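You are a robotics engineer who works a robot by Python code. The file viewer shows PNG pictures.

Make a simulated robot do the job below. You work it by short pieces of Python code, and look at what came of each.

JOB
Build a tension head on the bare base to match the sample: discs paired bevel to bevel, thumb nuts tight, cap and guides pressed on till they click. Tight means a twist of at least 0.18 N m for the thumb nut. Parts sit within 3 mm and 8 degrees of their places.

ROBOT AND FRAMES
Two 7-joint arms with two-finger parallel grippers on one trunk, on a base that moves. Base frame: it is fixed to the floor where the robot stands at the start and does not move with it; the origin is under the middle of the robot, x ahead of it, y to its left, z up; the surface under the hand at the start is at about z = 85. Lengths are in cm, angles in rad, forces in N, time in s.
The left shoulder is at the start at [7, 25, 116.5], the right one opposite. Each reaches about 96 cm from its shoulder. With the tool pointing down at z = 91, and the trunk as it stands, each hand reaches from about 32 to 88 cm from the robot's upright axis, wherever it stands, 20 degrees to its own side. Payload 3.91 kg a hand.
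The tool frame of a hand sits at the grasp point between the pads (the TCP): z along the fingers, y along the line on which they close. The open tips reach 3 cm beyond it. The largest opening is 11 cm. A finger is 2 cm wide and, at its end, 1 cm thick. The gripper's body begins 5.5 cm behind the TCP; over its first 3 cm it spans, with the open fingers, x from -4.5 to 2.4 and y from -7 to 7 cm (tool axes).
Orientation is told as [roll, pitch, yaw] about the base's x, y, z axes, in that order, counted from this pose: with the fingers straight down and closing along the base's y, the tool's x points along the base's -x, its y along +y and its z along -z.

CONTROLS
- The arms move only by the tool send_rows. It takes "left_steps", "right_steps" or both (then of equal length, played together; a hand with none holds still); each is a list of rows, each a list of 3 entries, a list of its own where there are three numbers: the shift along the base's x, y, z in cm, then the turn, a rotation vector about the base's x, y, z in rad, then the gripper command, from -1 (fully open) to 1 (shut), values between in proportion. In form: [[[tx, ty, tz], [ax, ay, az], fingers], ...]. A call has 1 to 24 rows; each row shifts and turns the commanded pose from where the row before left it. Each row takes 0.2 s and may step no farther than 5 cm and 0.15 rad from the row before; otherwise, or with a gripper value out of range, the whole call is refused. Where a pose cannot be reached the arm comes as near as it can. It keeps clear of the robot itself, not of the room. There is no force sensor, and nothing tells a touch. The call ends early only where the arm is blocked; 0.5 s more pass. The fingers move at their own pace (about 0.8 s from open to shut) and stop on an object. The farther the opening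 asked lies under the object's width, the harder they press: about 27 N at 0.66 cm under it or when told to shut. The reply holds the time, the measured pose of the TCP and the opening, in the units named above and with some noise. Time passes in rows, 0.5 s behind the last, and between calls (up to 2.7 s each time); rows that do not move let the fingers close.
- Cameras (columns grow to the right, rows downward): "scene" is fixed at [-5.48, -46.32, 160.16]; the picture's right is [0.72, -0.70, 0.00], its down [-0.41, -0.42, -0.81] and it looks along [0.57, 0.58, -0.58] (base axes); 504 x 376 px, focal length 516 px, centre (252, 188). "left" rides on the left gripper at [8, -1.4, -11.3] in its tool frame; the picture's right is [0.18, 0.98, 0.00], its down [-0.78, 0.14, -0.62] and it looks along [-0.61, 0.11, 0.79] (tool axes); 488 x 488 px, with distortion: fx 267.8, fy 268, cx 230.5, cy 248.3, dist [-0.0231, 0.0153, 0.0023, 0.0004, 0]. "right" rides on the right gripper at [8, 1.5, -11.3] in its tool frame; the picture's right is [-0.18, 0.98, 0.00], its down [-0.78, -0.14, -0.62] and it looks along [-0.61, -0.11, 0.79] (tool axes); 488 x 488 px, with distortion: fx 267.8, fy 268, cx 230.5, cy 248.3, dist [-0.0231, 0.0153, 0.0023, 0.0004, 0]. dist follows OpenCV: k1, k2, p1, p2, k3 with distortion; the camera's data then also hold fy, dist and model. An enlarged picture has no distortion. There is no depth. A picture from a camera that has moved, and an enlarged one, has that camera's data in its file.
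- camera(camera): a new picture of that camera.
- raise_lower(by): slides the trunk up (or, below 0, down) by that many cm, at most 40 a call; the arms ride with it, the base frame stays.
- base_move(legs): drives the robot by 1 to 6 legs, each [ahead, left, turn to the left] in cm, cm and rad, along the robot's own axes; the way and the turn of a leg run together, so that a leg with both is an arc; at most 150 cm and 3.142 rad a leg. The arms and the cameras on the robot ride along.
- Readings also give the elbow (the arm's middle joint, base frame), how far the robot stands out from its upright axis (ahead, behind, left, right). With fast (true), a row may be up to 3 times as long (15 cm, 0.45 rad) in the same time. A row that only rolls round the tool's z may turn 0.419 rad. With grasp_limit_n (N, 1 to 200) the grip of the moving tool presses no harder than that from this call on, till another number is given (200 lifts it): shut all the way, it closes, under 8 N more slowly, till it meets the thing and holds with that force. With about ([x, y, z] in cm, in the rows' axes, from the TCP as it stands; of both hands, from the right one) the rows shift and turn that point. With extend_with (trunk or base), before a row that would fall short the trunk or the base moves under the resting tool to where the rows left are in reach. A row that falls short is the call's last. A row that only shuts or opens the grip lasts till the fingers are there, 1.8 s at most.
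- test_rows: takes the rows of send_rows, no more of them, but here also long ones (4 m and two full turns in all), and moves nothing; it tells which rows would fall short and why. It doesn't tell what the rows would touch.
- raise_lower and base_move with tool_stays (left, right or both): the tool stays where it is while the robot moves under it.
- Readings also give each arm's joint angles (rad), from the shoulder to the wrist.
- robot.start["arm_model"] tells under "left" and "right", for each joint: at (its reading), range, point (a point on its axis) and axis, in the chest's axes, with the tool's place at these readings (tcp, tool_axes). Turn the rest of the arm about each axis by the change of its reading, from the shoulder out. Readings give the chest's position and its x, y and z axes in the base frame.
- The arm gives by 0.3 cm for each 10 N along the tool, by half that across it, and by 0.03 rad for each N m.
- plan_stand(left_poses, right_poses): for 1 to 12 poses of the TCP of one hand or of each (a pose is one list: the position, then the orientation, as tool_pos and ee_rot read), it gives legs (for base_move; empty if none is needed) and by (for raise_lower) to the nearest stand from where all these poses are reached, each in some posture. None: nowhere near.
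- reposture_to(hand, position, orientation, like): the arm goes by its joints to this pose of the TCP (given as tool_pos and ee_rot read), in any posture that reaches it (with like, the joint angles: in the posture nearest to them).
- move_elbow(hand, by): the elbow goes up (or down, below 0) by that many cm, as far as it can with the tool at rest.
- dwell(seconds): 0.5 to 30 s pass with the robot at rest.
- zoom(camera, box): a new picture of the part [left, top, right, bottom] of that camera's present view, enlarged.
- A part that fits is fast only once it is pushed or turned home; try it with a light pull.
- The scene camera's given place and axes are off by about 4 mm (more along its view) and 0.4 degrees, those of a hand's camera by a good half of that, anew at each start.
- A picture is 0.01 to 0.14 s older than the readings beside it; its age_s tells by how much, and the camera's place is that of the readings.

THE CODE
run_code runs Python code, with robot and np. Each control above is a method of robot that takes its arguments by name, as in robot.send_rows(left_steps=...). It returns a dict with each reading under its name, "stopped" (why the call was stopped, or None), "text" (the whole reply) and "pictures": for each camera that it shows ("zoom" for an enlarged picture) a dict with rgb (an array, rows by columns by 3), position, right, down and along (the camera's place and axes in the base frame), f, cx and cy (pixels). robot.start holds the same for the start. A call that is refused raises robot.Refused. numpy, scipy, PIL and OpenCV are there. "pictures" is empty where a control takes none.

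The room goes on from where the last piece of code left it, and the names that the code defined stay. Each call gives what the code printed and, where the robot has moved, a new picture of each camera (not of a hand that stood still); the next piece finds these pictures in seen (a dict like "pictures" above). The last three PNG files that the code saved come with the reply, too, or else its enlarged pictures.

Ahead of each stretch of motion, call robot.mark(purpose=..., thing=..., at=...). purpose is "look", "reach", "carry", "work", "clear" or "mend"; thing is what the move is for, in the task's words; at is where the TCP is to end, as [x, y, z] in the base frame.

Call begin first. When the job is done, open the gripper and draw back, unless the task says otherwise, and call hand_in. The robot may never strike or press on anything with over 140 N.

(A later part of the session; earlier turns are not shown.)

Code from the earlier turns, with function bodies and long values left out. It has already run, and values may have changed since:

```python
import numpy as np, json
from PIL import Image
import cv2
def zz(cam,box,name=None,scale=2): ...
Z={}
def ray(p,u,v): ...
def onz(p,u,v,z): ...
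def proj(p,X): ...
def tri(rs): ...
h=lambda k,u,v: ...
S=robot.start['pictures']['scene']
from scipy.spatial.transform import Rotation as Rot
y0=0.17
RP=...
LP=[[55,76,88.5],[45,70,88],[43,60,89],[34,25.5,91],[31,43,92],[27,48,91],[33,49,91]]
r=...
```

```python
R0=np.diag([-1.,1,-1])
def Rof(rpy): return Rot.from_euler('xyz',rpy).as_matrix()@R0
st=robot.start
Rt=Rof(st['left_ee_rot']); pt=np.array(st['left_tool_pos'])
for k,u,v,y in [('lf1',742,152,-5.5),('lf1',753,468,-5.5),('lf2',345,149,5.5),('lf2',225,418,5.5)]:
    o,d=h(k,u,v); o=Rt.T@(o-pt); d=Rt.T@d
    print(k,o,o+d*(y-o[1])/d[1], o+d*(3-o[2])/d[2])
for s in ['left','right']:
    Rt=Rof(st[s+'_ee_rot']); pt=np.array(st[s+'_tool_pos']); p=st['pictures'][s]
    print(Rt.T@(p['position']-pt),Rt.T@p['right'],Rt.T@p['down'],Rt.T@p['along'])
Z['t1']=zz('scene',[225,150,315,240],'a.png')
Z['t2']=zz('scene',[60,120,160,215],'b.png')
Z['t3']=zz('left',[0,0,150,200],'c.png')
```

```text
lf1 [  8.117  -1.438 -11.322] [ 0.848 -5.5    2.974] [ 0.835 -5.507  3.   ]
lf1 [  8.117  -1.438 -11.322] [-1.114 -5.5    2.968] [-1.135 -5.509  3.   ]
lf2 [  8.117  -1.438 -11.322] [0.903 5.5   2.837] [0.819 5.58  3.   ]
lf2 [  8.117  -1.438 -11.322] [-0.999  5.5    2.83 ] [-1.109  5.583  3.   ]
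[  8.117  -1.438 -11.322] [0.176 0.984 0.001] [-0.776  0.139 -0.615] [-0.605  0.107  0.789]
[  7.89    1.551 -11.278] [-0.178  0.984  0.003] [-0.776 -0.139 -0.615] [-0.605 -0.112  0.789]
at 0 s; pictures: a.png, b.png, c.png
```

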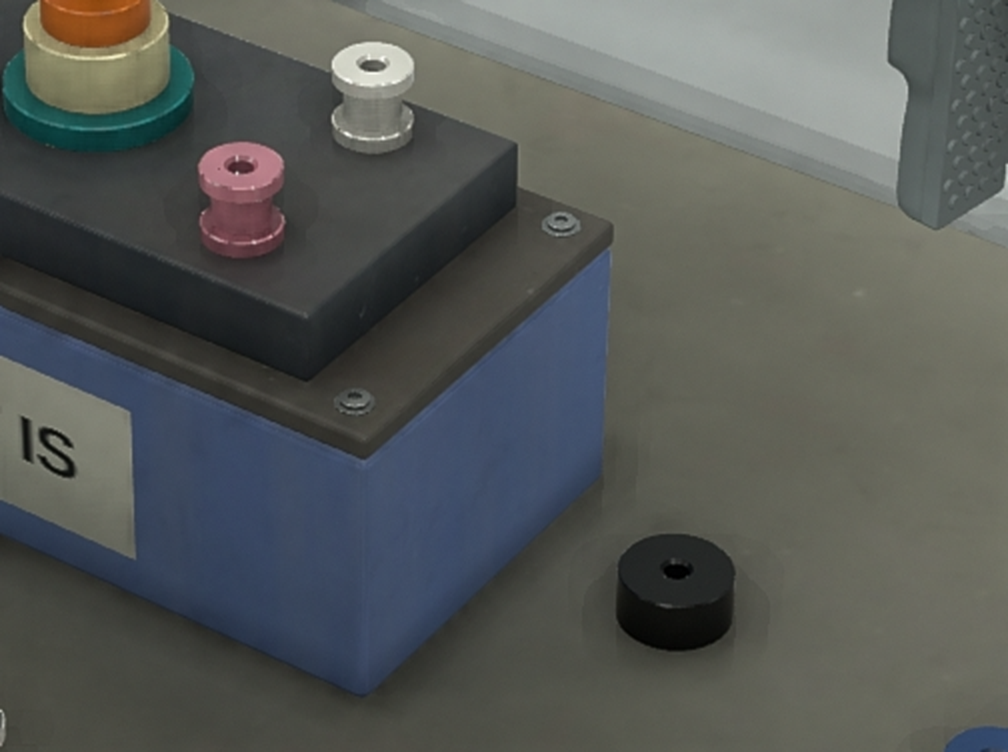

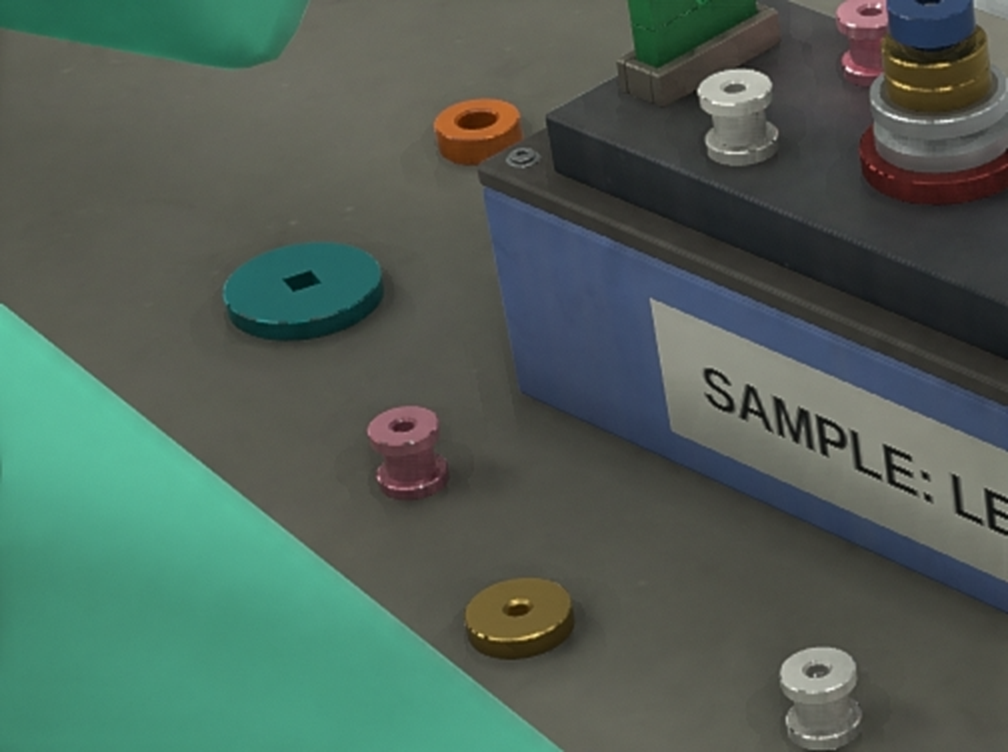

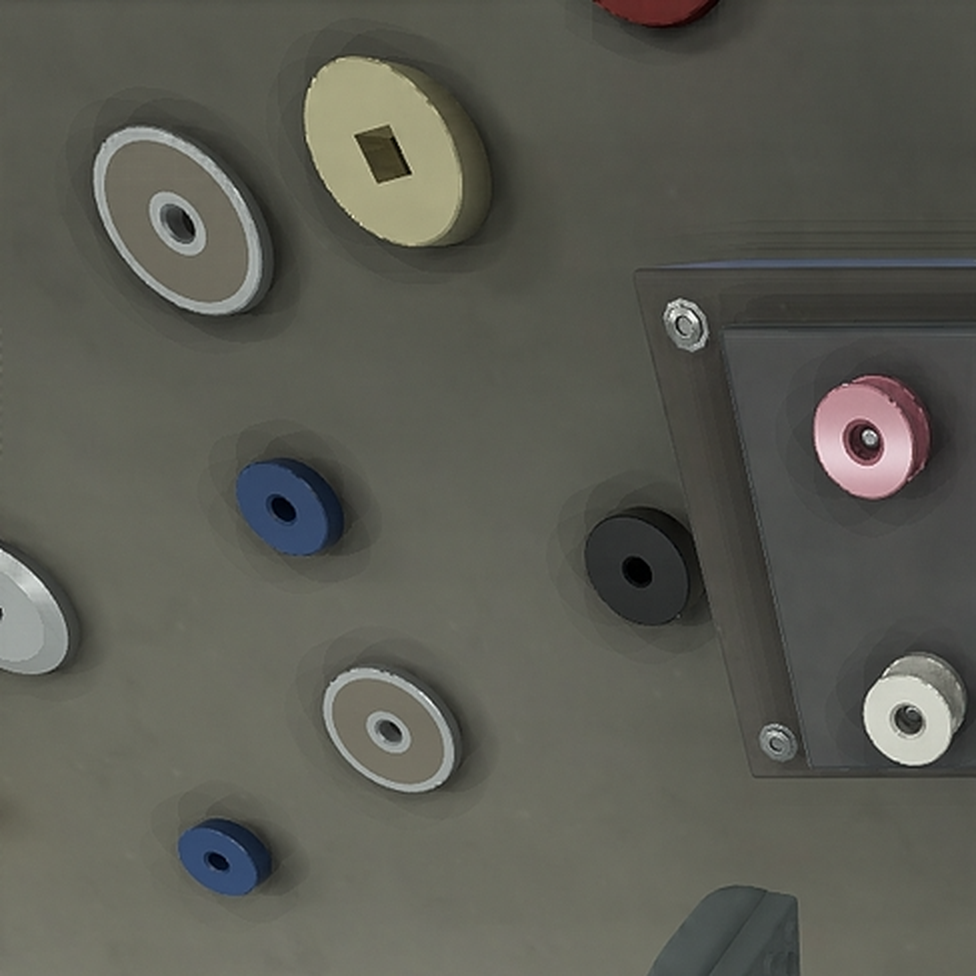

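```python
from scipy.optimize import least_squares
obs0=[('cream','s4',158,440),('cream','r2',589,288),('cream','t3',383,154),
('black','s4',260,130),('black','r2',773,648),('black','t3',636,570),
('discD1','s4',476,562),('discD1','r2',261,450),('discD1','t3',178,222),
('discD2','s4',776,203),('discD2','t3',388,731),
('nut1','s4',641,359),('nut1','t3',282,508),
('nut2','s5',337,138),('nut2','r1',570,721),('nut2','t3',217,861),
('discU2','s5',336,435),('discU2','r1',379,529),
('cap','s5',700,354),('cap','r1',263,747),
('red1','s6',515,145),('red1','r3',578,471),('brass1','s6',671,475),('brass1','r3',153,311),
('screw','s6',263,281),('screw','r3',706,43),
('SnutA','s1',343,201),('SnutA','l2',853,539),('SnutB','s1',739,347),('SnutB','l2',282,540),
('SpinkR','s2',585,507),('SpinkR','l1',174,303),('SwhiteR','s2',797,344),('SwhiteR','l1',242,729),
('SwhiteL','s3',623,448),('SwhiteL','l3',522,320),('SpinkL','s3',868,309),('SpinkL','l3',337,789),
('Scap','s2',347,145),('Scap','l1',660,578),
('Ssc1','t1',354,397),('Ssc1','r3',847,879),('Ssc1','t3',684,325),('Ssc2','t1',562,219),('Ssc2','t3',776,744)]
camof=lambda k:{'s':0,'l':1,'r':2}[k[0]] if k[0]!='t' else {'t1':0,'t2':0,'t3':1}[k]
def corr(p,d):
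    q=dict(p); M=np.stack([p['right'],p['down'],p['along']],1)
    U,_,Vt=np.linalg.svd(M); M=U@Vt
    M2=M@Rot.from_rotvec(d[3:]).as_matrix()
    q['position']=np.array(p['position'])+M@d[:3]; q['right'],q['down'],q['along']=M2.T
    return q
names=sorted({o[0] for o in obs0})
X0=np.array([tri([h(k,u,v) for n,k,u,v in obs0 if n==m])[0] for m in names])
sig=np.array([[.4,.4,.6,.007,.007,.007],[.2,.2,.3,.004,.004,.004],[.2,.2,.3,.004,.004,.004]])
def res(x):
    D=x[:18].reshape(3,6);X=x[18:].reshape(-1,3);r=[(D/sig).ravel()]
    for n,k,u,v in obs0:
        r.append((proj(corr(Z[k],D[camof(k)]),X[names.index(n)])[0]-[u/2,v/2])/1.0)
    zz_=lambda n:X[names.index(n),2]
    r.append(np.array([zz_('nut1')-zz_('nut2'),zz_('discD1')-zz_('discD2'),zz_('discD1')-zz_('discU2'),zz_('SpinkR')-zz_('SpinkL'),zz_('SwhiteR')-zz_('SwhiteL'),zz_('SpinkR')-zz_('SwhiteR'),zz_('Ssc1')-zz_('Ssc2')])/0.03)
    return np.concatenate(r)
sol=least_squares(res,np.r_[np.zeros(18),X0.ravel()])
D0=sol.x[:18].reshape(3,6);print(D0, np.sqrt(np.mean(sol.fun[18:]**2)))
P0=dict(zip(names,sol.x[18:].reshape(-1,3)))
for n in names: print(n,P0[n])
sc=lambda k:corr(Z[k],D0[camof(k)])
Sc=corr(S,D0[0])
zt=P0['red1'][2]-0.6
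for n,k,u,v,dz in [('teal','t2',301,281,.7),('pink2','t2',402,426,2.1),('brass2','t2',518,607,.6),('white2','t2',817,669,2.1),('orange','t2',476,120,1),('white1','s6',254,13,2.1),('discU1','s6',374,597,.7),('boxFR','t1',364,695,0),('boxBR','t1',601,484,0),('boxFL','t2',523,393,0),('platecorner','s6',324,305,0),('blockcorner','s6',214,262,.4),('g1','s5',573,743,0),('g2','s5',527,722,0)]:
    P0[n]=onz(sc(k),u/2,v/2,zt+dz);print(n,P0[n])
P0['red2']=onz(Sc,334,297.5,zt+.6);P0['pink1']=onz(Sc,174,219.5,zt+2.1);print(P0['red2'],P0['pink1'])
```

```text
[[ 0.148 -0.056  0.406  0.001  0.007  0.004]
 [ 0.138 -0.074 -0.168  0.001  0.001  0.001]
 [-0.109  0.072  0.122 -0.001 -0.001 -0.001]] 0.17796932705268753
Scap [ 60.415  29.768 100.902]
SnutA [ 57.251  46.561 101.499]
SnutB [ 58.806  38.153 101.471]
SpinkL [59.214 52.87  97.959]
SpinkR [58.716 22.296 97.964]
Ssc1 [57.734 17.118 93.725]
Ssc2 [67.47  18.888 93.727]
SwhiteL [53.258 51.718 97.974]
SwhiteR [64.634 23.389 97.967]
black [65.546 12.536 86.262]
brass1 [44.415  2.89  85.419]
cap [ 77.87  -13.091  85.97 ]
cream [56.164  7.029 86.416]
discD1 [58.838  0.56  85.505]
discD2 [72.566  3.255 85.504]
discU2 [70.726 -8.851 85.507]
nut1 [65.777  1.785 85.983]
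nut2 [78.456 -3.662 85.985]
red1 [49.643 13.671 85.279]
screw [41.705 14.196 85.633]
teal [46.679 70.787 85.379]
pink2 [43.485 58.484 86.779]
brass2 [41.739 49.372 85.279]
white2 [45.378 38.606 86.779]
orange [56.719 75.746 85.679]
white1 [47.182 20.843 86.779]
discU1 [37.088  5.006 85.379]
boxFR [57.08  16.08  84.679]
boxBR [68.369 17.857 84.679]
boxFL [48.787 60.387 84.679]
platecorner [42.825 13.287 84.679]
blockcorner [41.628 15.993 85.079]
g1 [ 67.38  -16.72   84.679]
g2 [ 67.228 -15.773  84.679]
[54.254 -8.716 85.279] [46.016 30.189 86.779]
at 0 s; pictures: none, as the robot has not moved
```

```python
from scipy.ndimage import map_coordinates, gaussian_filter
from scipy.optimize import minimize
from scipy.interpolate import PchipInterpolator
from PIL import ImageDraw
CAL={'left':D0[1].copy(),'right':D0[2].copy(),'scene':D0[0].copy()}
cmd={s:dict(p=np.array(st[s+'_tool_pos']),R=Rof([0,0,0]),w=11.0) for s in ['left','right']}
last=dict(st); LOG=[]
def gcmd(w): return float(np.clip(1-w/5.5,-1,1))
def Ry(yaw,tilt=0): return Rot.from_euler('z',yaw).as_matrix()@Rot.from_euler('y',tilt).as_matrix()@R0
def yawof(R): return Rot.from_matrix(R@R0).as_euler('xyz')[2]
def plan(hand,pts,yaw=None,w=None,v=4.2,wwin=(0,0.7),rwin=(0,0.85),R=None,n=None,rnd=4.0,dyaw=None):
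    c=cmd[hand]; P=[c['p']]+[np.array(p,float) for p in pts]
    # polyline with rounded corners
    path=[P[0]]
    for i in range(1,len(P)-1):
        a,b,d=P[i-1],P[i],P[i+1]; la=np.linalg.norm(b-a); lb=np.linalg.norm(d-b)
        ra=min(rnd,la*(0.5 if i>1 else 0.8)); rb=min(rnd,lb*(0.5 if i<len(P)-2 else 0.8))
        s=b+(a-b)/la*ra; e=b+(d-b)/lb*rb
        for t in np.linspace(0,1,12): path.append((1-t)**2*s+2*t*(1-t)*b+t*t*e)
    path.append(P[-1]); path=np.array(path)
    s=np.r_[0,np.cumsum(np.linalg.norm(np.diff(path,axis=0),axis=1)+1e-9)]
    R1=R if R is not None else (Ry(yaw) if yaw is not None else c['R'])
    rv=Rot.from_matrix(R1@c['R'].T).as_rotvec()
    if dyaw is not None: rv=np.array([0,0,dyaw])
    N=n or 2
    while True:
        t=(np.arange(N)+.5)/N; k=min(2.5/N,.5)
        vel=np.minimum(1,np.minimum(t,1-t)/k); u=np.r_[0,np.cumsum(vel)]/vel.sum()
        X=np.stack([np.interp(u*s[-1],s,path[:,j]) for j in range(3)],1)
        ur=np.clip((u-rwin[0])/(rwin[1]-rwin[0]),0,1)
        if np.linalg.norm(np.diff(X,axis=0),axis=1).max()<=v and np.diff(ur).max()*np.linalg.norm(rv)<=0.145: break
        N+=1
    w1=c['w'] if w is None else w
    uw=np.clip((u-wwin[0])/(wwin[1]-wwin[0]),0,1)
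    rows=[[(X[i+1]-X[i]).tolist(),(rv*(ur[i+1]-ur[i])).tolist(),gcmd(c['w']+(w1-c['w'])*uw[i+1])] for i in range(N)]
    return rows
def send(hand,rows,**kw):
    global last
    for i in range(0,len(rows),24):
        ch=rows[i:i+24]
        r=robot.send_rows(**{hand+'_steps':ch},**kw)
        c=cmd[hand]
        for t,a,g in ch:
            c['p']=c['p']+t; c['R']=Rot.from_rotvec(a).as_matrix()@c['R']; c['w']=5.5*(1-g)
        last=r; LOG.append((hand,r['clock'],c['p'].copy(),c['R'].copy(),np.array(r[hand+'_tool_pos']),np.array(r[hand+'_ee_rot']),r[hand+'_width']))
        if r['stopped']: print('STOPPED',r['stopped'],r['text']); break
    rep(hand); return r
def rep(hand):
    r=last;c=cmd[hand]; p=np.array(r[hand+'_tool_pos'])
    print(hand,'t',r['clock'],'pos',p,'err',p-c['p'],'rot',r[hand+'_ee_rot'],'rerr',Rot.from_matrix(Rof(r[hand+'_ee_rot'])@c['R'].T).as_rotvec(),'w',r[hand+'_width'],'q',np.round(r[hand+'_joint angles'],2))
def test(hand,rows):
    # merge to at most 24 rows
    k=int(np.ceil(len(rows)/24)); m=[]
    for i in range(0,len(rows),k):
        ch=rows[i:i+k]; Rr=Rot.identity()
        for t,a,g in ch: Rr=Rot.from_rotvec(a)*Rr
        m.append([np.sum([c[0] for c in ch],0).tolist(),Rr.as_rotvec().tolist(),ch[-1][2]])
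    return robot.test_rows(**{hand+'_steps':m})['text']
def go(hand,pts,kw={},**k):
    rows=plan(hand,pts,**k); t=test(hand,rows)
    if 'every row is in reach' not in t: raise RuntimeError(t)
    return send(hand,rows,**kw)
Y=0.183
rows=plan('left',[[52,18,110],[49.64,13.67,101]],yaw=Y,w=7.0)
print(len(rows),test('left',rows))
```

```text
10 every row is in reach
at 0 s; pictures: scene
```

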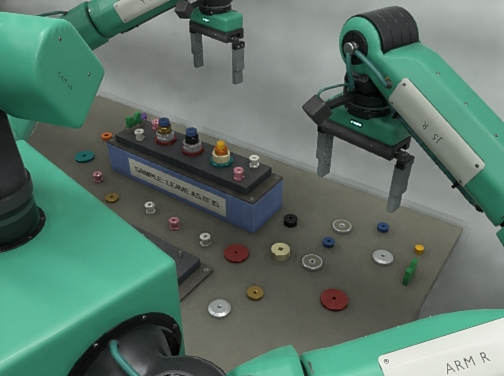

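```python
robot.mark(purpose='reach',thing='red felt washer',at=[49.6,13.7,88.0])
r=go('left',[[52,18,110],[49.64,13.67,100]],yaw=Y,w=7.0)
print(r['text'])
p=r['pictures']['left'];Rt=Rof(r['left_ee_rot']); pt=np.array(r['left_tool_pos'])
print(Rt.T@(p['position']-pt),Rt.T@p['right'],Rt.T@p['down'],Rt.T@p['along'])
```

```text
left t 3.1 pos [ 49.5   13.68 100.06] err [-0.14  0.01  0.06] rot [0.0, 0.005, 0.181] rerr [-0.001  0.005 -0.002] w 7.0 q [ 1.7   0.7  -1.64  2.04 -1.48  1.53 -1.62]
clock: 3.1
left_tool_pos: [49.5, 13.68, 100.06]
left_ee_rot: [0.0, 0.005, 0.181]
left_width: 7.0
left_joint angles: [1.698, 0.698, -1.642, 2.04, -1.478, 1.534, -1.621]
left_elbow: [38.6, 49.11, 120.5]
right_tool_pos: [48.23, -13.63, 119.11]
right_ee_rot: [0.001, 0.0, 0.0]
right_width: 10.98
right_joint angles: [1.71, 0.6, -1.131, 1.916, -1.264, 2.011, -1.731]
right_elbow: [40.52, -46.03, 122.21]
left joints allow a turn about the tool's z of: [1.396, -4.538]
trunk travel left (down, up): [-60.0, 34.0]
robot x, y, heading: [0.32, 0.57, 0.001]
stands out: [54.4, 29.0, 56.2, 54.1]
chest position: [0.37, -0.0, 116.48]
chest axes: [[1.0, 0.0, -0.004], [0.0, 1.0, 0.0], [0.004, 0.0, 1.0]]
Traceback (most recent call last):
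  File "code12", line 5, in <module>
    p=r['pictures']['left'];Rt=Rof(r['left_ee_rot']); pt=np.array(r['left_tool_pos'])
      ~~~~~~~~~~~~~^^^^^^^^
KeyError: 'left'
at 3 s; pictures: scene, left
```

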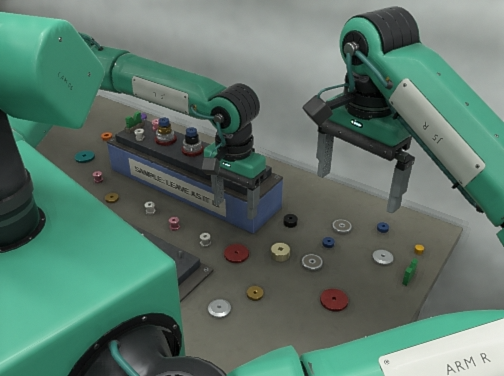

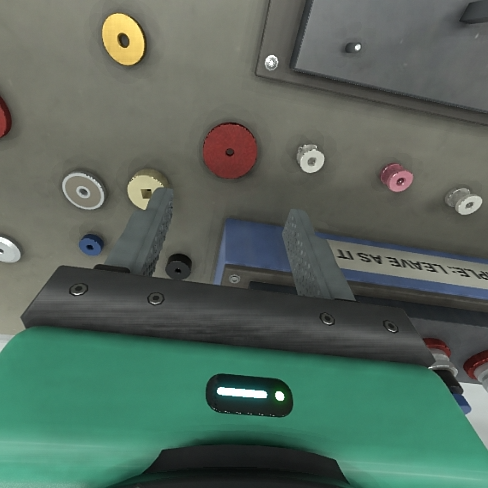

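```python
p=seen['left'];print({a:b for a,b in p.items() if a!='rgb'})
print(Rt.T@(p['position']-pt))
Rt=Rof(last['left_ee_rot']); pt=np.array(last['left_tool_pos'])
print(Rt.T@(p['position']-pt),Rt.T@p['right'],Rt.T@p['down'],Rt.T@p['along'])
def view(cam):
    return robot.camera(camera=cam)['pictures'][cam]
def zat(cam,X,rad,V=None):
    V=V or view(cam); q=corr(V,CAL[cam]); X=np.array(X,float)
    H,W=V['rgb'].shape[:2]
    pts=proj(q,X+rad*np.array([[1,1,0],[1,-1,0],[-1,1,0],[-1,-1,0]])*0.8); c=proj(q,X)[0]
    if not(0<c[0]<W and 0<c[1]<H) or (X-q['position'])@q['along']<1: return None
    s=max(np.abs(pts-c).max(),20); s=min(s,H/2)
    sx=s*W/H
    l=np.clip(c[0]-sx,0,W-2*sx); t=np.clip(c[1]-s,0,H-2*s)
    p=robot.zoom(camera=cam,box=[int(l),int(t),int(l+2*sx),int(t+2*s)])['pictures']['zoom']
    p['cam']=cam
    return p
def rect(p,C,half,N=400,cal=True):
    q=corr(p,CAL[p['cam']]) if cal else p
    g=(np.arange(N)+.5)/N*2*half-half
    # picture up = +x, picture left = +y
    XX=np.stack([C[0]-g[:,None]+0*g[None,:],C[1]-g[None,:]+0*g[:,None],np.full((N,N),C[2])],-1)
    uv=proj(q,XX.reshape(-1,3)).reshape(N,N,2)-.5
    return cv2.remap(p['rgb'],uv[...,0].astype(np.float32),uv[...,1].astype(np.float32),cv2.INTER_CUBIC)
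def fitc(p,C,r,dr=0.06,search=0.35,arcs=None,half=None,N=400):
    C=np.array(C,float); half=half or (r+search+dr+0.15)
    im=rect(p,C,half,N); k=N/(2*half)
    f=np.log(im.astype(float)+20); sg=max(1.0,0.012*k)
    gy=np.stack([gaussian_filter(f[...,i],sg,order=(1,0)) for i in range(3)]); gx=np.stack([gaussian_filter(f[...,i],sg,order=(0,1)) for i in range(3)])
    th=np.linspace(0,2*np.pi,120,endpoint=False)
    if arcs is not None:
        keep=np.zeros(len(th),bool)
        for a,b in arcs: keep|=((th-a)%(2*np.pi))<=(b-a)
        th=th[keep]
    cs,sn=np.cos(th),np.sin(th)   # world angle
    def score(dx,dy,rr):
        dx,dy,rr=[np.asarray(a,float)[...,None] for a in (dx,dy,rr)]
        row=N/2-(dx+rr*cs)*k-.5; col=N/2-(dy+rr*sn)*k-.5
        g=0
        for i in range(3):
            g=g+(map_coordinates(gy[i],[row,col],order=1)*cs+map_coordinates(gx[i],[row,col],order=1)*sn)**2
        return (g**0.25).mean(-1)
    s=np.arange(-search,search+1e-6,0.025); rs=r+np.arange(-dr,dr+1e-6,0.02) if dr>0 else np.array([r])
    A,B,Cc=np.meshgrid(s,s,rs,indexing='ij'); Sx=score(A,B,Cc); i=np.argmax(Sx)
    x0=np.array([A.ravel()[i],B.ravel()[i],Cc.ravel()[i]])
    if dr>0: o=minimize(lambda x:-score(*x),x0,method='Nelder-Mead',options=dict(initial_simplex=np.vstack([x0,x0+0.012*np.eye(3)]),xatol=1e-4,fatol=1e-7)).x
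    else: o=np.r_[minimize(lambda x:-score(x[0],x[1],r),x0[:2],method='Nelder-Mead',options=dict(initial_simplex=np.vstack([x0[:2],x0[:2]+0.012*np.eye(2)]),xatol=1e-4,fatol=1e-7)).x,r]
    X=C+[o[0],o[1],0]
    im2=im.copy()
    for t in np.linspace(0,2*np.pi,36,endpoint=False):
        cv2.circle(im2,(int(N/2-(o[1]+o[2]*np.sin(t))*k),int(N/2-(o[0]+o[2]*np.cos(t))*k)),1,(0,255,0),-1)
    cv2.drawMarker(im2,(int(N/2-o[1]*k),int(N/2-o[0]*k)),(0,255,0),cv2.MARKER_CROSS,10,1)
    return X,o[2],im2
def montage(ims,name='m.png',cols=3):
    hh=max(i.shape[0] for i in ims); ww=max(i.shape[1] for i in ims); cols=min(cols,len(ims)); rows=-(-len(ims)//cols)
    M=np.zeros((rows*hh,cols*ww,3),np.uint8)
    for i,im in enumerate(ims): M[(i//cols)*hh:(i//cols)*hh+im.shape[0],(i%cols)*ww:(i%cols)*ww+im.shape[1]]=im
    Image.fromarray(M).save(name)
def lab(im,t):
    im=np.ascontiguousarray(im); cv2.putText(im,t,(4,16),cv2.FONT_HERSHEY_SIMPLEX,.5,(255,255,0),1); return im
RAD=dict(red1=2.6,brass1=1.5,discD1=2.0,white1=1.0,pink1=1.0,white2=1.0,nut1=1.25,screw=.4,black=1.45)
ims=[];PV={}
V=view('left')
for n,rr in RAD.items():
    z=zat('left',P0[n],rr+.9,V); PV[n]=z
    X,r_,im=fitc(z,P0[n],rr,dr=.2,search=.5); print(n,X,X-P0[n],r_); ims.append(lab(im,n))
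montage(ims)
```

```text
{'position': array([ 42.07,  10.74, 111.49]), 'right': array([-0.353,  0.936,  0.001]), 'down': array([0.74 , 0.279, 0.612]), 'along': array([ 0.573,  0.217, -0.791]), 'f': 267.8, 'cx': 230.5, 'cy': 248.3, 'fy': 268.0, 'dist': array([-0.023,  0.015,  0.002,  0.   ,  0.   ]), 'model': 'radial', 'age_s': 0.094}
[ 6.1   24.312  7.684]
[  7.895  -1.554 -11.391] [ 0.179  0.984 -0.   ] [-0.775  0.141 -0.616] [-0.606  0.11   0.788]
red1 [49.871 13.836 85.279] [0.228 0.165 0.   ] 2.6553644228729123
brass1 [44.572  2.995 85.419] [0.157 0.105 0.   ] 1.5713066870941765
discD1 [59.1    0.646 85.505] [0.262 0.086 0.   ] 2.1286267455217347
white1 [47.436 21.168 86.779] [0.254 0.324 0.   ] 1.1213321871935267
pink1 [46.047 30.423 86.779] [0.031 0.234 0.   ] 1.123571369807443
white2 [45.588 39.123 86.779] [0.21  0.518 0.   ] 1.1272720961917573
nut1 [66.162  1.87  85.983] [0.386 0.085 0.   ] 1.322418765459198
screw [41.834 14.402 85.633] [0.129 0.206 0.   ] 0.1949329780956317
black [65.927 12.751 86.262] [0.381 0.215 0.   ] 1.6208525097848434
at 3 s; pictures: m.png
```

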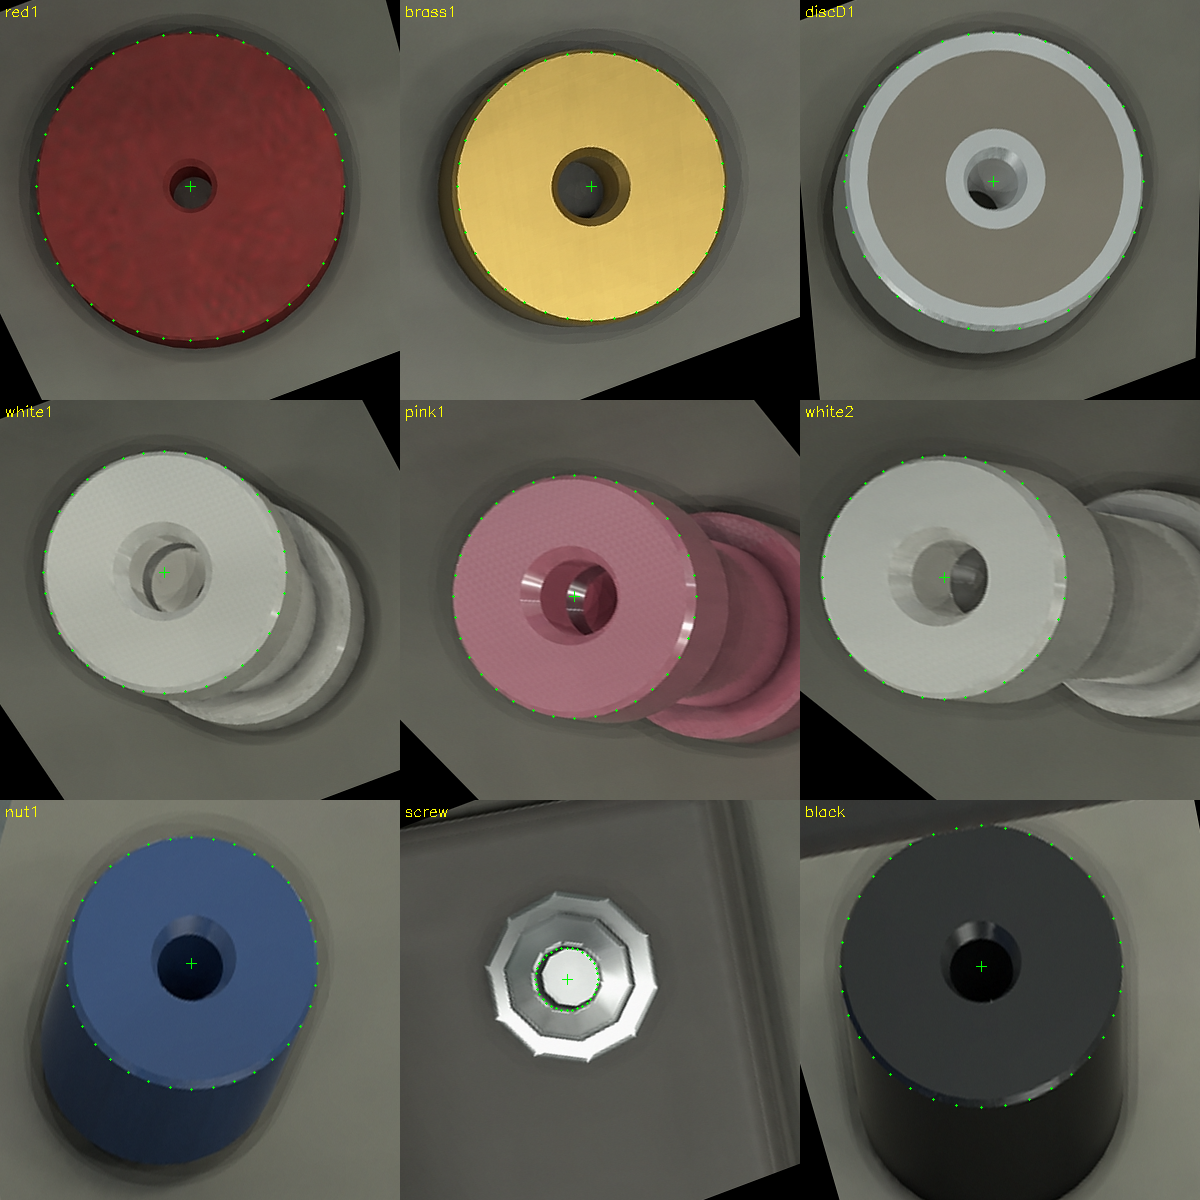

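```python
for s in ['right','left']:
    r=robot.camera(camera=s); p=r['pictures'][s]; print(r['text'],list(r.keys()))
    print(p['position'],np.array(p['right']).tolist(),np.array(p['along']).tolist())
print(st['pictures']['right']['position'],st['pictures']['right']['right'].tolist(),st['pictures']['right']['along'].tolist())
r=robot.test_rows(left_steps=[[[0,0,-1],[0,0,0],0]]); print(r.keys())
import os; print(os.listdir('.'))
```

```text
taken ['stopped', 'text', 'taken', 'pictures']
[ 40.4  -12.07 130.61] [0.1798, 0.9837, -0.0029] [0.6056, -0.113, -0.7877]
taken ['stopped', 'text', 'taken', 'pictures']
[ 42.07  10.74 111.49] [-0.3531, 0.9356, 0.0011] [0.5725, 0.217, -0.7906]
[ 40.28 -12.04 130.43] [0.1783, 0.9839, -0.0016] [0.6046, -0.1108, -0.7888]
dict_keys(['stopped', 'text', 'every row is in reach', 'pictures'])
['now.json', '.link', '.new', 'a.png', '.mark', 'c.png', '.shown', 'printed.txt', 'pics', 'm.png', 'b.png']
at 3 s; pictures: scene
```

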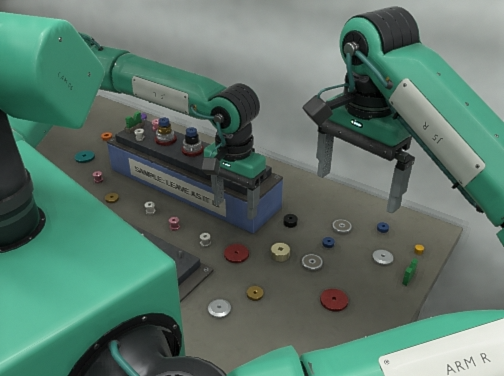

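```python
from scipy.sparse import lil_matrix
def Mof(p):
    M=np.stack([p['right'],p['down'],p['along']],1); U,_,Vt=np.linalg.svd(M); return U@Vt
def nrm(p,u,v): return np.array([(u-p['cx'])/p['f'],(v-p['cy'])/p.get('fy',p['f'])])
# nominal camera in tool frame
def enom(sgn,pos):
    r=np.array([sgn*0.1786,0.9839,0]); a=np.array([-0.6052,sgn*0.1099,0.7884]); a-=r*(a@r); a/=np.linalg.norm(a); r/=np.linalg.norm(r)
    return np.array(pos,float),np.stack([r,np.cross(a,r),a],1)
ENOM={'left':enom(1,[7.97,-1.45,-11.33]),'right':enom(-1,[7.97,1.45,-11.33])}
VW=[];OB=[];LM={k:v.copy() for k,v in P0.items() if k in names};FO=[];SAME=[]
HE={'left':np.zeros(6),'right':np.zeros(6)}
def addview(cam,pic,rd=None,c=None):
    v=dict(cam=cam,cp=np.array(pic['position'],float),cM=Mof(pic),d=np.zeros(6))
    if cam!='scene':
        v['tp']=np.array(rd[cam+'_tool_pos'],float); v['tR']=Rof(rd[cam+'_ee_rot']); v['w']=rd[cam+'_width']
        v['cmdp']=None if c is None else c['p'].copy()
    VW.append(v); return len(VW)-1
def toolpose(v,d=None):
    d=v['d'] if d is None else d
    return v['tp']+d[:3], Rot.from_rotvec(d[3:]).as_matrix()@v['tR']
def campose(v,d=None,he=None):
    d=v['d'] if d is None else d
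    if v['cam']=='scene': return v['cp']+v['cM']@d[:3], v['cM']@Rot.from_rotvec(d[3:]).as_matrix()
    e=(he or HE)[v['cam']]; ep,eM=ENOM[v['cam']]; p,R=toolpose(v,d)
    return p+R@(ep+eM@e[:3]), R@eM@Rot.from_rotvec(e[3:]).as_matrix()
STP,STR,SCP,SCR=0.06,0.0015,0.1,0.0015
def vprior(v,d):
    if v['cam']=='scene': return np.r_[d/sig[0],np.zeros(6)]
    p,R=toolpose(v,d); ep,eM=ENOM[v['cam']]
    return np.r_[d[:3]/STP,d[3:]/STR,(p+R@ep-v['cp'])/SCP,Rot.from_matrix(R@eM@v['cM'].T).as_rotvec()/SCR]
def BA(free_views=None,verbose=True,free_lm=None,free_he=True):
    fv=list(range(len(VW))) if free_views is None else list(free_views)
    used=sorted({o[1] for o in OB}); fl=used if free_lm is None else [n for n in free_lm if n in used]
    ob=[o for o in OB if o[0] in fv or o[1] in fl]
    li={n:i for i,n in enumerate(used)}; vi=np.array([o[0] for o in ob]); ni=np.array([li[o[1]] for o in ob])
    xy=np.array([o[2] for o in ob]); sg=np.array([o[3] for o in ob])[:,None]
    L0=np.array([LM[n] for n in used]); fi=[li[n] for n in fl]; nh=12 if free_he else 0
    same=[(a,b,dz,s) for a,b,dz,s in SAME if a in li and b in li and (a in fl or b in fl)]
    vs=sorted(set(vi)|set(fv)); fixedpose={i:campose(VW[i]) for i in vs}
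    def unpack(x):
        he={'left':x[:6],'right':x[6:12]} if free_he else HE
        Dv=x[nh:nh+6*len(fv)].reshape(-1,6); L=L0.copy(); L[fi]=x[nh+6*len(fv):].reshape(-1,3); return he,Dv,L
    def f(x):
        he,Dv,L=unpack(x); Pp=np.zeros((len(VW),3)); Mm=np.zeros((len(VW),3,3)); r=[]
        for i in vs: Pp[i],Mm[i]=fixedpose[i]
        for i,d in zip(fv,Dv): Pp[i],Mm[i]=campose(VW[i],d,he); r.append(vprior(VW[i],d))
        Xc=np.einsum('nij,ni->nj',Mm[vi],L[ni]-Pp[vi]); e=((Xc[:,:2]/Xc[:,2:]-xy)/sg).ravel()
        e=np.sign(e)*np.sqrt(2*4*(np.sqrt(1+e*e/4)-1))
        r=[e]+r+[np.array([(L[li[a],2]-L[li[b],2]-dz)/s for a,b,dz,s in same])]
        if free_he:
            r+=[he['left']/sig[1],he['right']/sig[2]]
            for cam,Xt,q,s in FO:
                ep,eM=ENOM[cam]; e_=he[cam]; Xc=(eM@Rot.from_rotvec(e_[3:]).as_matrix()).T@(Xt-ep-eM@e_[:3]); r.append((Xc[:2]/Xc[2]-q)/s)
        return np.concatenate(r)
    x0=np.r_[(np.r_[HE['left'],HE['right']] if free_he else []),np.ravel([VW[i]['d'] for i in fv]),L0[fi].ravel()]
    m=len(f(x0)); Sp=lil_matrix((m,len(x0)),dtype=int); Sp[:,:nh]=1; o0=nh+6*len(fv)
    for k,o in enumerate(ob):
        if o[0] in fv: j=nh+6*fv.index(o[0]); Sp[2*k:2*k+2,j:j+6]=1
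        if o[1] in fl: j=o0+3*fl.index(o[1]); Sp[2*k:2*k+2,j:j+3]=1
    b=2*len(ob)
    for k in range(len(fv)): Sp[b+12*k:b+12*k+12,nh+6*k:nh+6*k+6]=1
    b+=12*len(fv)
    for k,(a,c,_,_) in enumerate(same):
        for n in (a,c):
            if n in fl: Sp[b+k,o0+3*fl.index(n)+2]=1
    from scipy.optimize._numdiff import approx_derivative, group_columns
    Sp=Sp.tocsr(); grp=group_columns(Sp); x=x0; lam=1e-6
    for it in range(25):
        r=f(x); J=approx_derivative(f,x,method='2-point',abs_step=1e-6,f0=r,sparsity=(Sp,grp)).toarray()
        Hs=J.T@J
        while True:
            dx=-np.linalg.solve(Hs+lam*np.diag(np.diag(Hs))*1e-3+1e-3*np.eye(len(x)),J.T@r)
            if (f(x+dx)**2).sum()<=(r**2).sum()+1e-9 or lam>1e6: break
            lam*=10
        x=x+dx; lam=max(lam/10,1e-8)
        if np.abs(dx).max()<2e-4: break
    he,Dv,L=unpack(x)
    if free_he: HE['left'],HE['right']=he['left'].copy(),he['right'].copy()
    for i,d in zip(fv,Dv): VW[i]['d']=d.copy()
    for n in fl: LM[n]=L[li[n]].copy()
    global COV; Cv=np.linalg.inv(Hs+1e-3*np.eye(len(x))); sd=np.sqrt(np.diag(Cv)); COV={n:sd[o0+3*i:o0+3*i+3] for i,n in enumerate(fl)}
    e=f(x)[:2*len(ob)].reshape(-1,2); en=np.linalg.norm(e,axis=1)
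    if verbose:
        print('BA n',len(ob),'rms',round(float(np.sqrt((e**2).mean())),2),'worst',[(ob[i][0],ob[i][1],round(float(en[i]),1)) for i in np.argsort(-en)[:4]])
        if free_he: print(' HE',HE['left'],sd[:6],HE['right'])
vS=addview('scene',S); vL0=addview('left',st['pictures']['left'],st); vR0=addview('right',st['pictures']['right'],st)
VW[vS]['d']=D0[0].copy()
for n,k,u,v in obs0: OB.append(([vS,vL0,vR0][camof(k)],n,nrm(Z[k],u/2,v/2),max(0.8/Z[k]['f'],0.0003)))
for n,k,u,v in [('teal','t2',301,281),('pink2','t2',402,426),('brass2','t2',518,607),('white2','t2',817,669),('orange','t2',476,120),('white1','s6',254,13),('discU1','s6',374,597)]:
    OB.append((vS,n,nrm(Z[k],u/2,v/2),0.0005)); LM[n]=P0[n].copy()
LM['pink1']=P0['pink1'].copy();LM['red2']=P0['red2'].copy(); OB.append((vS,'red2',nrm(S,334,297.5),0.002))
SAME+=[(a,b,0,0.01) for a,b in [('nut1','nut2'),('discD1','discD2'),('discD1','discU2'),('discU1','discU2'),('SpinkR','SpinkL'),('SwhiteR','SwhiteL'),('SpinkR','SwhiteR'),('Ssc1','Ssc2'),('white1','white2'),('white1','pink1'),('white1','pink2'),('brass1','brass2'),('red1','red2')]]
SAME+=[('teal','red1',0.1,0.15),('orange','red1',0.4,0.2)]
for k,u,v,X in [('lf1',742,152,[1,-5.5,3]),('lf1',753,468,[-1,-5.5,3]),('lf2',345,149,[1,5.5,3]),('lf2',225,418,[-1,5.5,3])]:
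    FO.append(('left',np.array(X,float),nrm(Z[k],u/2,v/2),0.003))
def posed(p,vi):
    q=dict(p); q['position'],M=campose(VW[vi]); q['right'],q['down'],q['along']=M.T; return q
# fitters now take posed pictures
def zat(vi,X,rad):
    cam=VW[vi]['cam']; V=VW[vi]['pic']; q=posed(V,vi); X=np.array(X,float); H,W=V['rgb'].shape[:2]
    if (X-q['position'])@q['along']<1: return None
    pts=proj(q,X+rad*np.array([[1,0,0],[0,-1,0],[-1,0,0],[0,1,0],[.7,.7,0],[.7,-.7,0],[-.7,.7,0],[-.7,-.7,0]])); c=proj(q,X)[0]
    if not(0<c[0]<W and 0<c[1]<H): return None
    s=min(max(np.abs(pts-c).max(),H/14),H/2); sx=s*W/H
    l=np.clip(c[0]-sx,0,W-2*sx); t=np.clip(c[1]-s,0,H-2*s)
    p=robot.zoom(camera=cam,box=[int(l),int(t),int(l+2*sx),int(t+2*s)])['pictures']['zoom']
    p['vi']=vi; return p
def rect(p,C,half,N=400):
    q=posed(p,p['vi']); g=(np.arange(N)+.5)/N*2*half-half
    XX=np.stack([C[0]-g[:,None]+0*g[None,:],C[1]-g[None,:]+0*g[:,None],np.full((N,N),C[2])],-1)
    uv=proj(q,XX.reshape(-1,3)).reshape(N,N,2)-.5
    return cv2.remap(p['rgb'],uv[...,0].astype(np.float32),uv[...,1].astype(np.float32),cv2.INTER_CUBIC)
def nrm3(vi,X):
    p,M=campose(VW[vi]); Xc=M.T@(X-p); return Xc[:2]/Xc[2]
def newview(hand):
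    pic=view(hand); vi=addview(hand,pic,last,cmd[hand]); VW[vi]['pic']=pic; return vi
RAD=dict(red1=2.65,red2=2.65,brass1=1.57,brass2=1.57,discD1=1.85,discD2=1.85,white1=1.12,pink1=1.12,pink2=1.12,white2=1.12,nut1=1.32,nut2=1.32,screw=.5,black=1.62,cream=2.1)
def meas(vi,ns,search=.3,add=True,dr=None,sg=0.0005,show='m.png',cols=4,N=300,arcs={}):
    ims=[];out={}
    for n in ns:
        rr=RAD[n]; z=zat(vi,LM[n],rr+search+.25)
        if z is None: print(n,'not in view'); continue
        X,r_,im=fitc(z,LM[n],rr,dr=(dr if dr is not None else max(0.03,0.03*rr)),search=search,N=N,arcs=arcs.get(n))
        print(n,'d',X-LM[n],'r %.3f'%r_); ims.append(lab(im,n)); out[n]=(X,r_)
        if add:
            OB[:]=[o for o in OB if not(o[0]==vi and o[1]==n)]; OB.append((vi,n,nrm3(vi,X),sg))
    if show and ims: montage(ims,show,cols)
    return out
def drop(vi,*ns): OB[:]=[o for o in OB if not(o[0]==vi and o[1] in ns)]
BA()
VW[vS]['pic']=S; VW[vR0]['pic']=view('right')
v1=newview('left')
meas(v1,['red1','brass1','discD1','white1','pink1','white2','nut1','screw','black'],search=.5,dr=.08)
BA()
for n in LM: print(n,LM[n],COV[n])
```

```text
BA n 53 rms 0.2 worst [(1, 'cream', 0.8), (0, 'SwhiteR', 0.6), (1, 'nut2', 0.5), (0, 'SpinkL', 0.5)]
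 HE [ 0.01  -0.236 -0.076  0.001 -0.001  0.002] [0.051 0.056 0.068 0.003 0.002 0.002] [-0.129  0.054  0.298 -0.    -0.002 -0.002]
red1 d [-0.003  0.145  0.   ] r 2.632
brass1 d [-0.052  0.156  0.   ] r 1.561
discD1 d [0.018 0.104 0.   ] r 1.819
white1 d [0.036 0.265 0.   ] r 1.117
pink1 d [-0.13  -0.091  0.   ] r 1.112
white2 d [0.022 0.349 0.   ] r 1.121
nut1 d [0.059 0.116 0.   ] r 1.313
screw d [-0.041  0.172  0.   ] r 0.505
black d [0.049 0.187 0.   ] r 1.609
BA n 62 rms 0.23 worst [(1, 'cream', 0.7), (0, 'red1', 0.7), (0, 'brass1', 0.7), (0, 'SwhiteR', 0.6)]
 HE [ 0.022 -0.211 -0.083  0.003 -0.002  0.002] [0.044 0.046 0.068 0.002 0.002 0.002] [-0.     0.012  0.268 -0.    -0.001 -0.   ]
Scap [ 60.369  29.631 100.95 ] [0.072 0.057 0.102]
SnutA [ 57.237  46.317 101.549] [0.084 0.099 0.114]
SnutB [ 58.774  37.967 101.517] [0.077 0.073 0.107]
SpinkL [59.187 52.57  98.034] [0.097 0.113 0.099]
SpinkR [58.666 22.202 98.035] [0.071 0.054 0.099]
Ssc1 [57.677 17.052 93.823] [0.076 0.059 0.106]
Ssc2 [67.357 18.801 93.823] [0.095 0.066 0.107]
SwhiteL [53.269 51.449 98.036] [0.09  0.108 0.099]
SwhiteR [64.546 23.287 98.035] [0.08  0.057 0.099]
black [65.433 12.499 86.391] [0.102 0.066 0.129]
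brass1 [44.396  2.918 85.567] [0.073 0.071 0.13 ]
cap [ 77.637 -13.012  86.126] [0.205 0.12  0.199]
cream [56.094  7.012 86.569] [0.086 0.069 0.129]
discD1 [58.743  0.572 85.666] [0.092 0.073 0.132]
discD2 [72.389  3.246 85.666] [0.125 0.083 0.132]
discU2 [70.544 -8.79  85.667] [0.133 0.099 0.132]
nut1 [65.649  1.791 86.135] [0.108 0.075 0.134]
nut2 [78.241 -3.636 86.135] [0.143 0.095 0.135]
red1 [49.606 13.588 85.493] [0.073 0.061 0.14 ]
screw [41.725 14.142 85.813] [0.068 0.063 0.139]
teal [46.7   70.306 85.593] [0.189 0.352 0.205]
pink2 [43.619 58.319 86.827] [0.14 0.24 0.16]
brass2 [41.726 48.956 85.567] [0.122 0.186 0.131]
white2 [45.474 38.559 86.827] [0.085 0.169 0.16 ]
orange [56.671 75.208 85.893] [0.247 0.433 0.244]
white1 [47.271 20.868 86.827] [0.073 0.077 0.16 ]
discU1 [37.063  4.944 85.667] [0.093 0.107 0.133]
pink1 [45.913 29.993 86.827] [0.077 0.121 0.16 ]
red2 [54.136 -8.659 85.493] [0.272 0.23  0.14 ]
at 3 s; pictures: m.png
```

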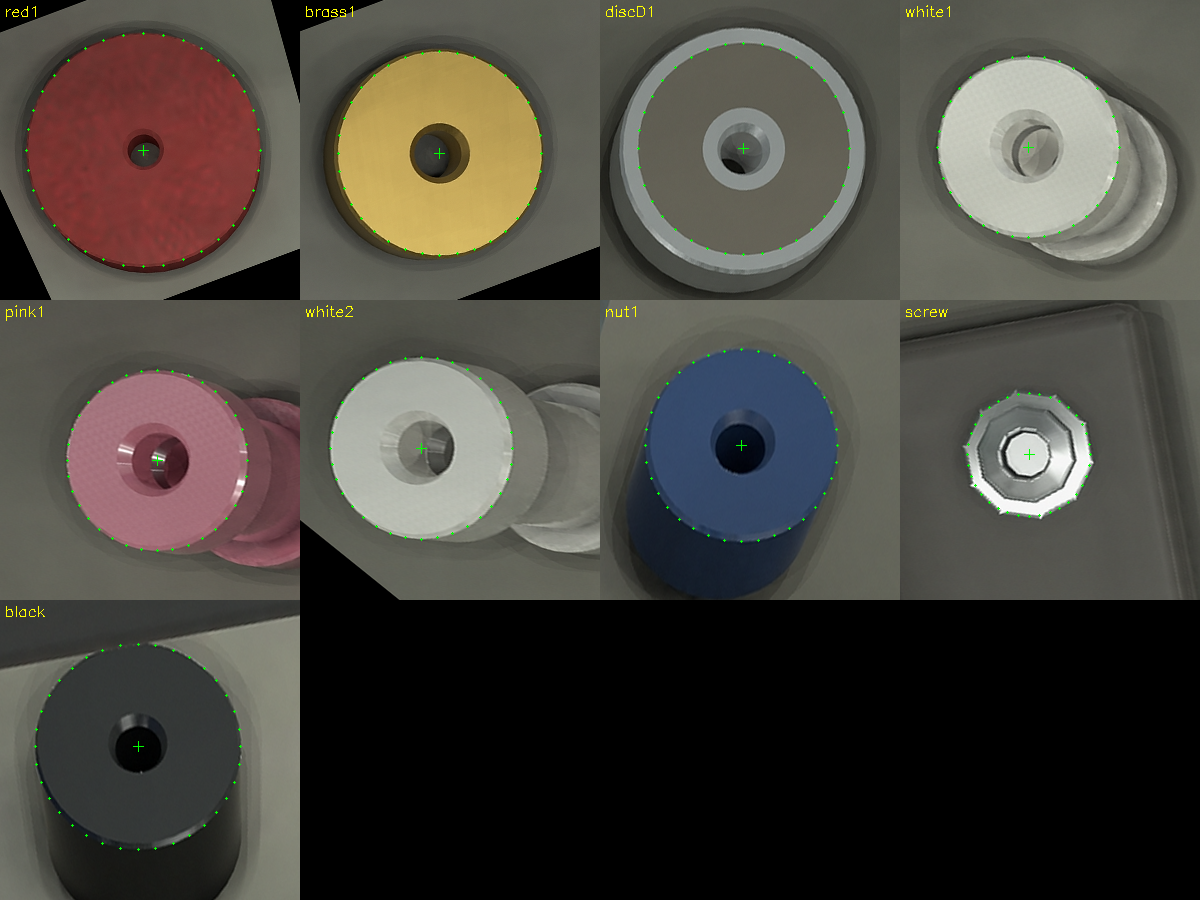

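```python
RAD.update(red1=2.63,red2=2.63,brass1=1.56,brass2=1.56,discD1=1.82,discD2=1.82,discU1=1.6,discU2=1.6,teal=2.6,orange=1.5,cream=2.0,black=1.61,nut1=1.31,nut2=1.31)
o=meas(vS,['discU1','discU2','teal','orange','cream'],search=.4,dr=.2,add=False,show='a.png')
o=meas(vS,['red1','red2','brass1','brass2','discD1','discD2','white1','pink1','white2','pink2','nut1','nut2','black'],search=.3,sg=0.0002,show='b.png')
o=meas(vR0,['red2','red1','brass1','discD1','nut2','black'],search=.4,sg=0.0004,show='c.png')
BA()
```

```text
discU1 d [-0.01  -0.018  0.   ] r 1.600
discU2 d [-0.017 -0.011  0.   ] r 1.599
teal d [-0.023 -0.143  0.   ] r 2.601
orange d [ 0.03  -0.017  0.   ] r 1.516
cream d [-0.06  -0.071  0.   ] r 1.959
red1 d [-0.006 -0.019  0.   ] r 2.608
red2 d [-0.207 -0.232  0.   ] r 2.604
brass1 d [-0.035 -0.086  0.   ] r 1.601
brass2 d [-0.064 -0.112  0.   ] r 1.609
discD1 d [-0.022 -0.032  0.   ] r 1.794
discD2 d [-0.021 -0.023  0.   ] r 1.792
white1 d [0.019 0.007 0.   ] r 1.114
pink1 d [ 0.002 -0.031  0.   ] r 1.111
white2 d [-0.011 -0.083  0.   ] r 1.115
pink2 d [ 0.029 -0.025  0.   ] r 1.109
nut1 d [-0.052 -0.054  0.   ] r 1.296
nut2 d [-0.103 -0.064  0.   ] r 1.298
black d [-0.101 -0.084  0.   ] r 1.590
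red2 d [-0.17  -0.126  0.   ] r 2.608
red1 d [0.043 0.098 0.   ] r 2.605
brass1 d [0.05  0.085 0.   ] r 1.556
discD1 d [0.061 0.089 0.   ] r 1.801
nut2 d [0.11  0.074 0.   ] r 1.302
black d [0.077 0.085 0.   ] r 1.597
BA n 64 rms 0.51 worst [(2, 'screw', 2.0), (2, 'cream', 1.8), (2, 'discU2', 1.7), (0, 'discU2', 1.7)]
 HE [ 0.028 -0.2   -0.079  0.004 -0.002  0.001] [0.04  0.044 0.068 0.002 0.002 0.002] [-0.046  0.106  0.293  0.002 -0.001 -0.001]
at 3 s; pictures: a.png, b.png, c.png
```

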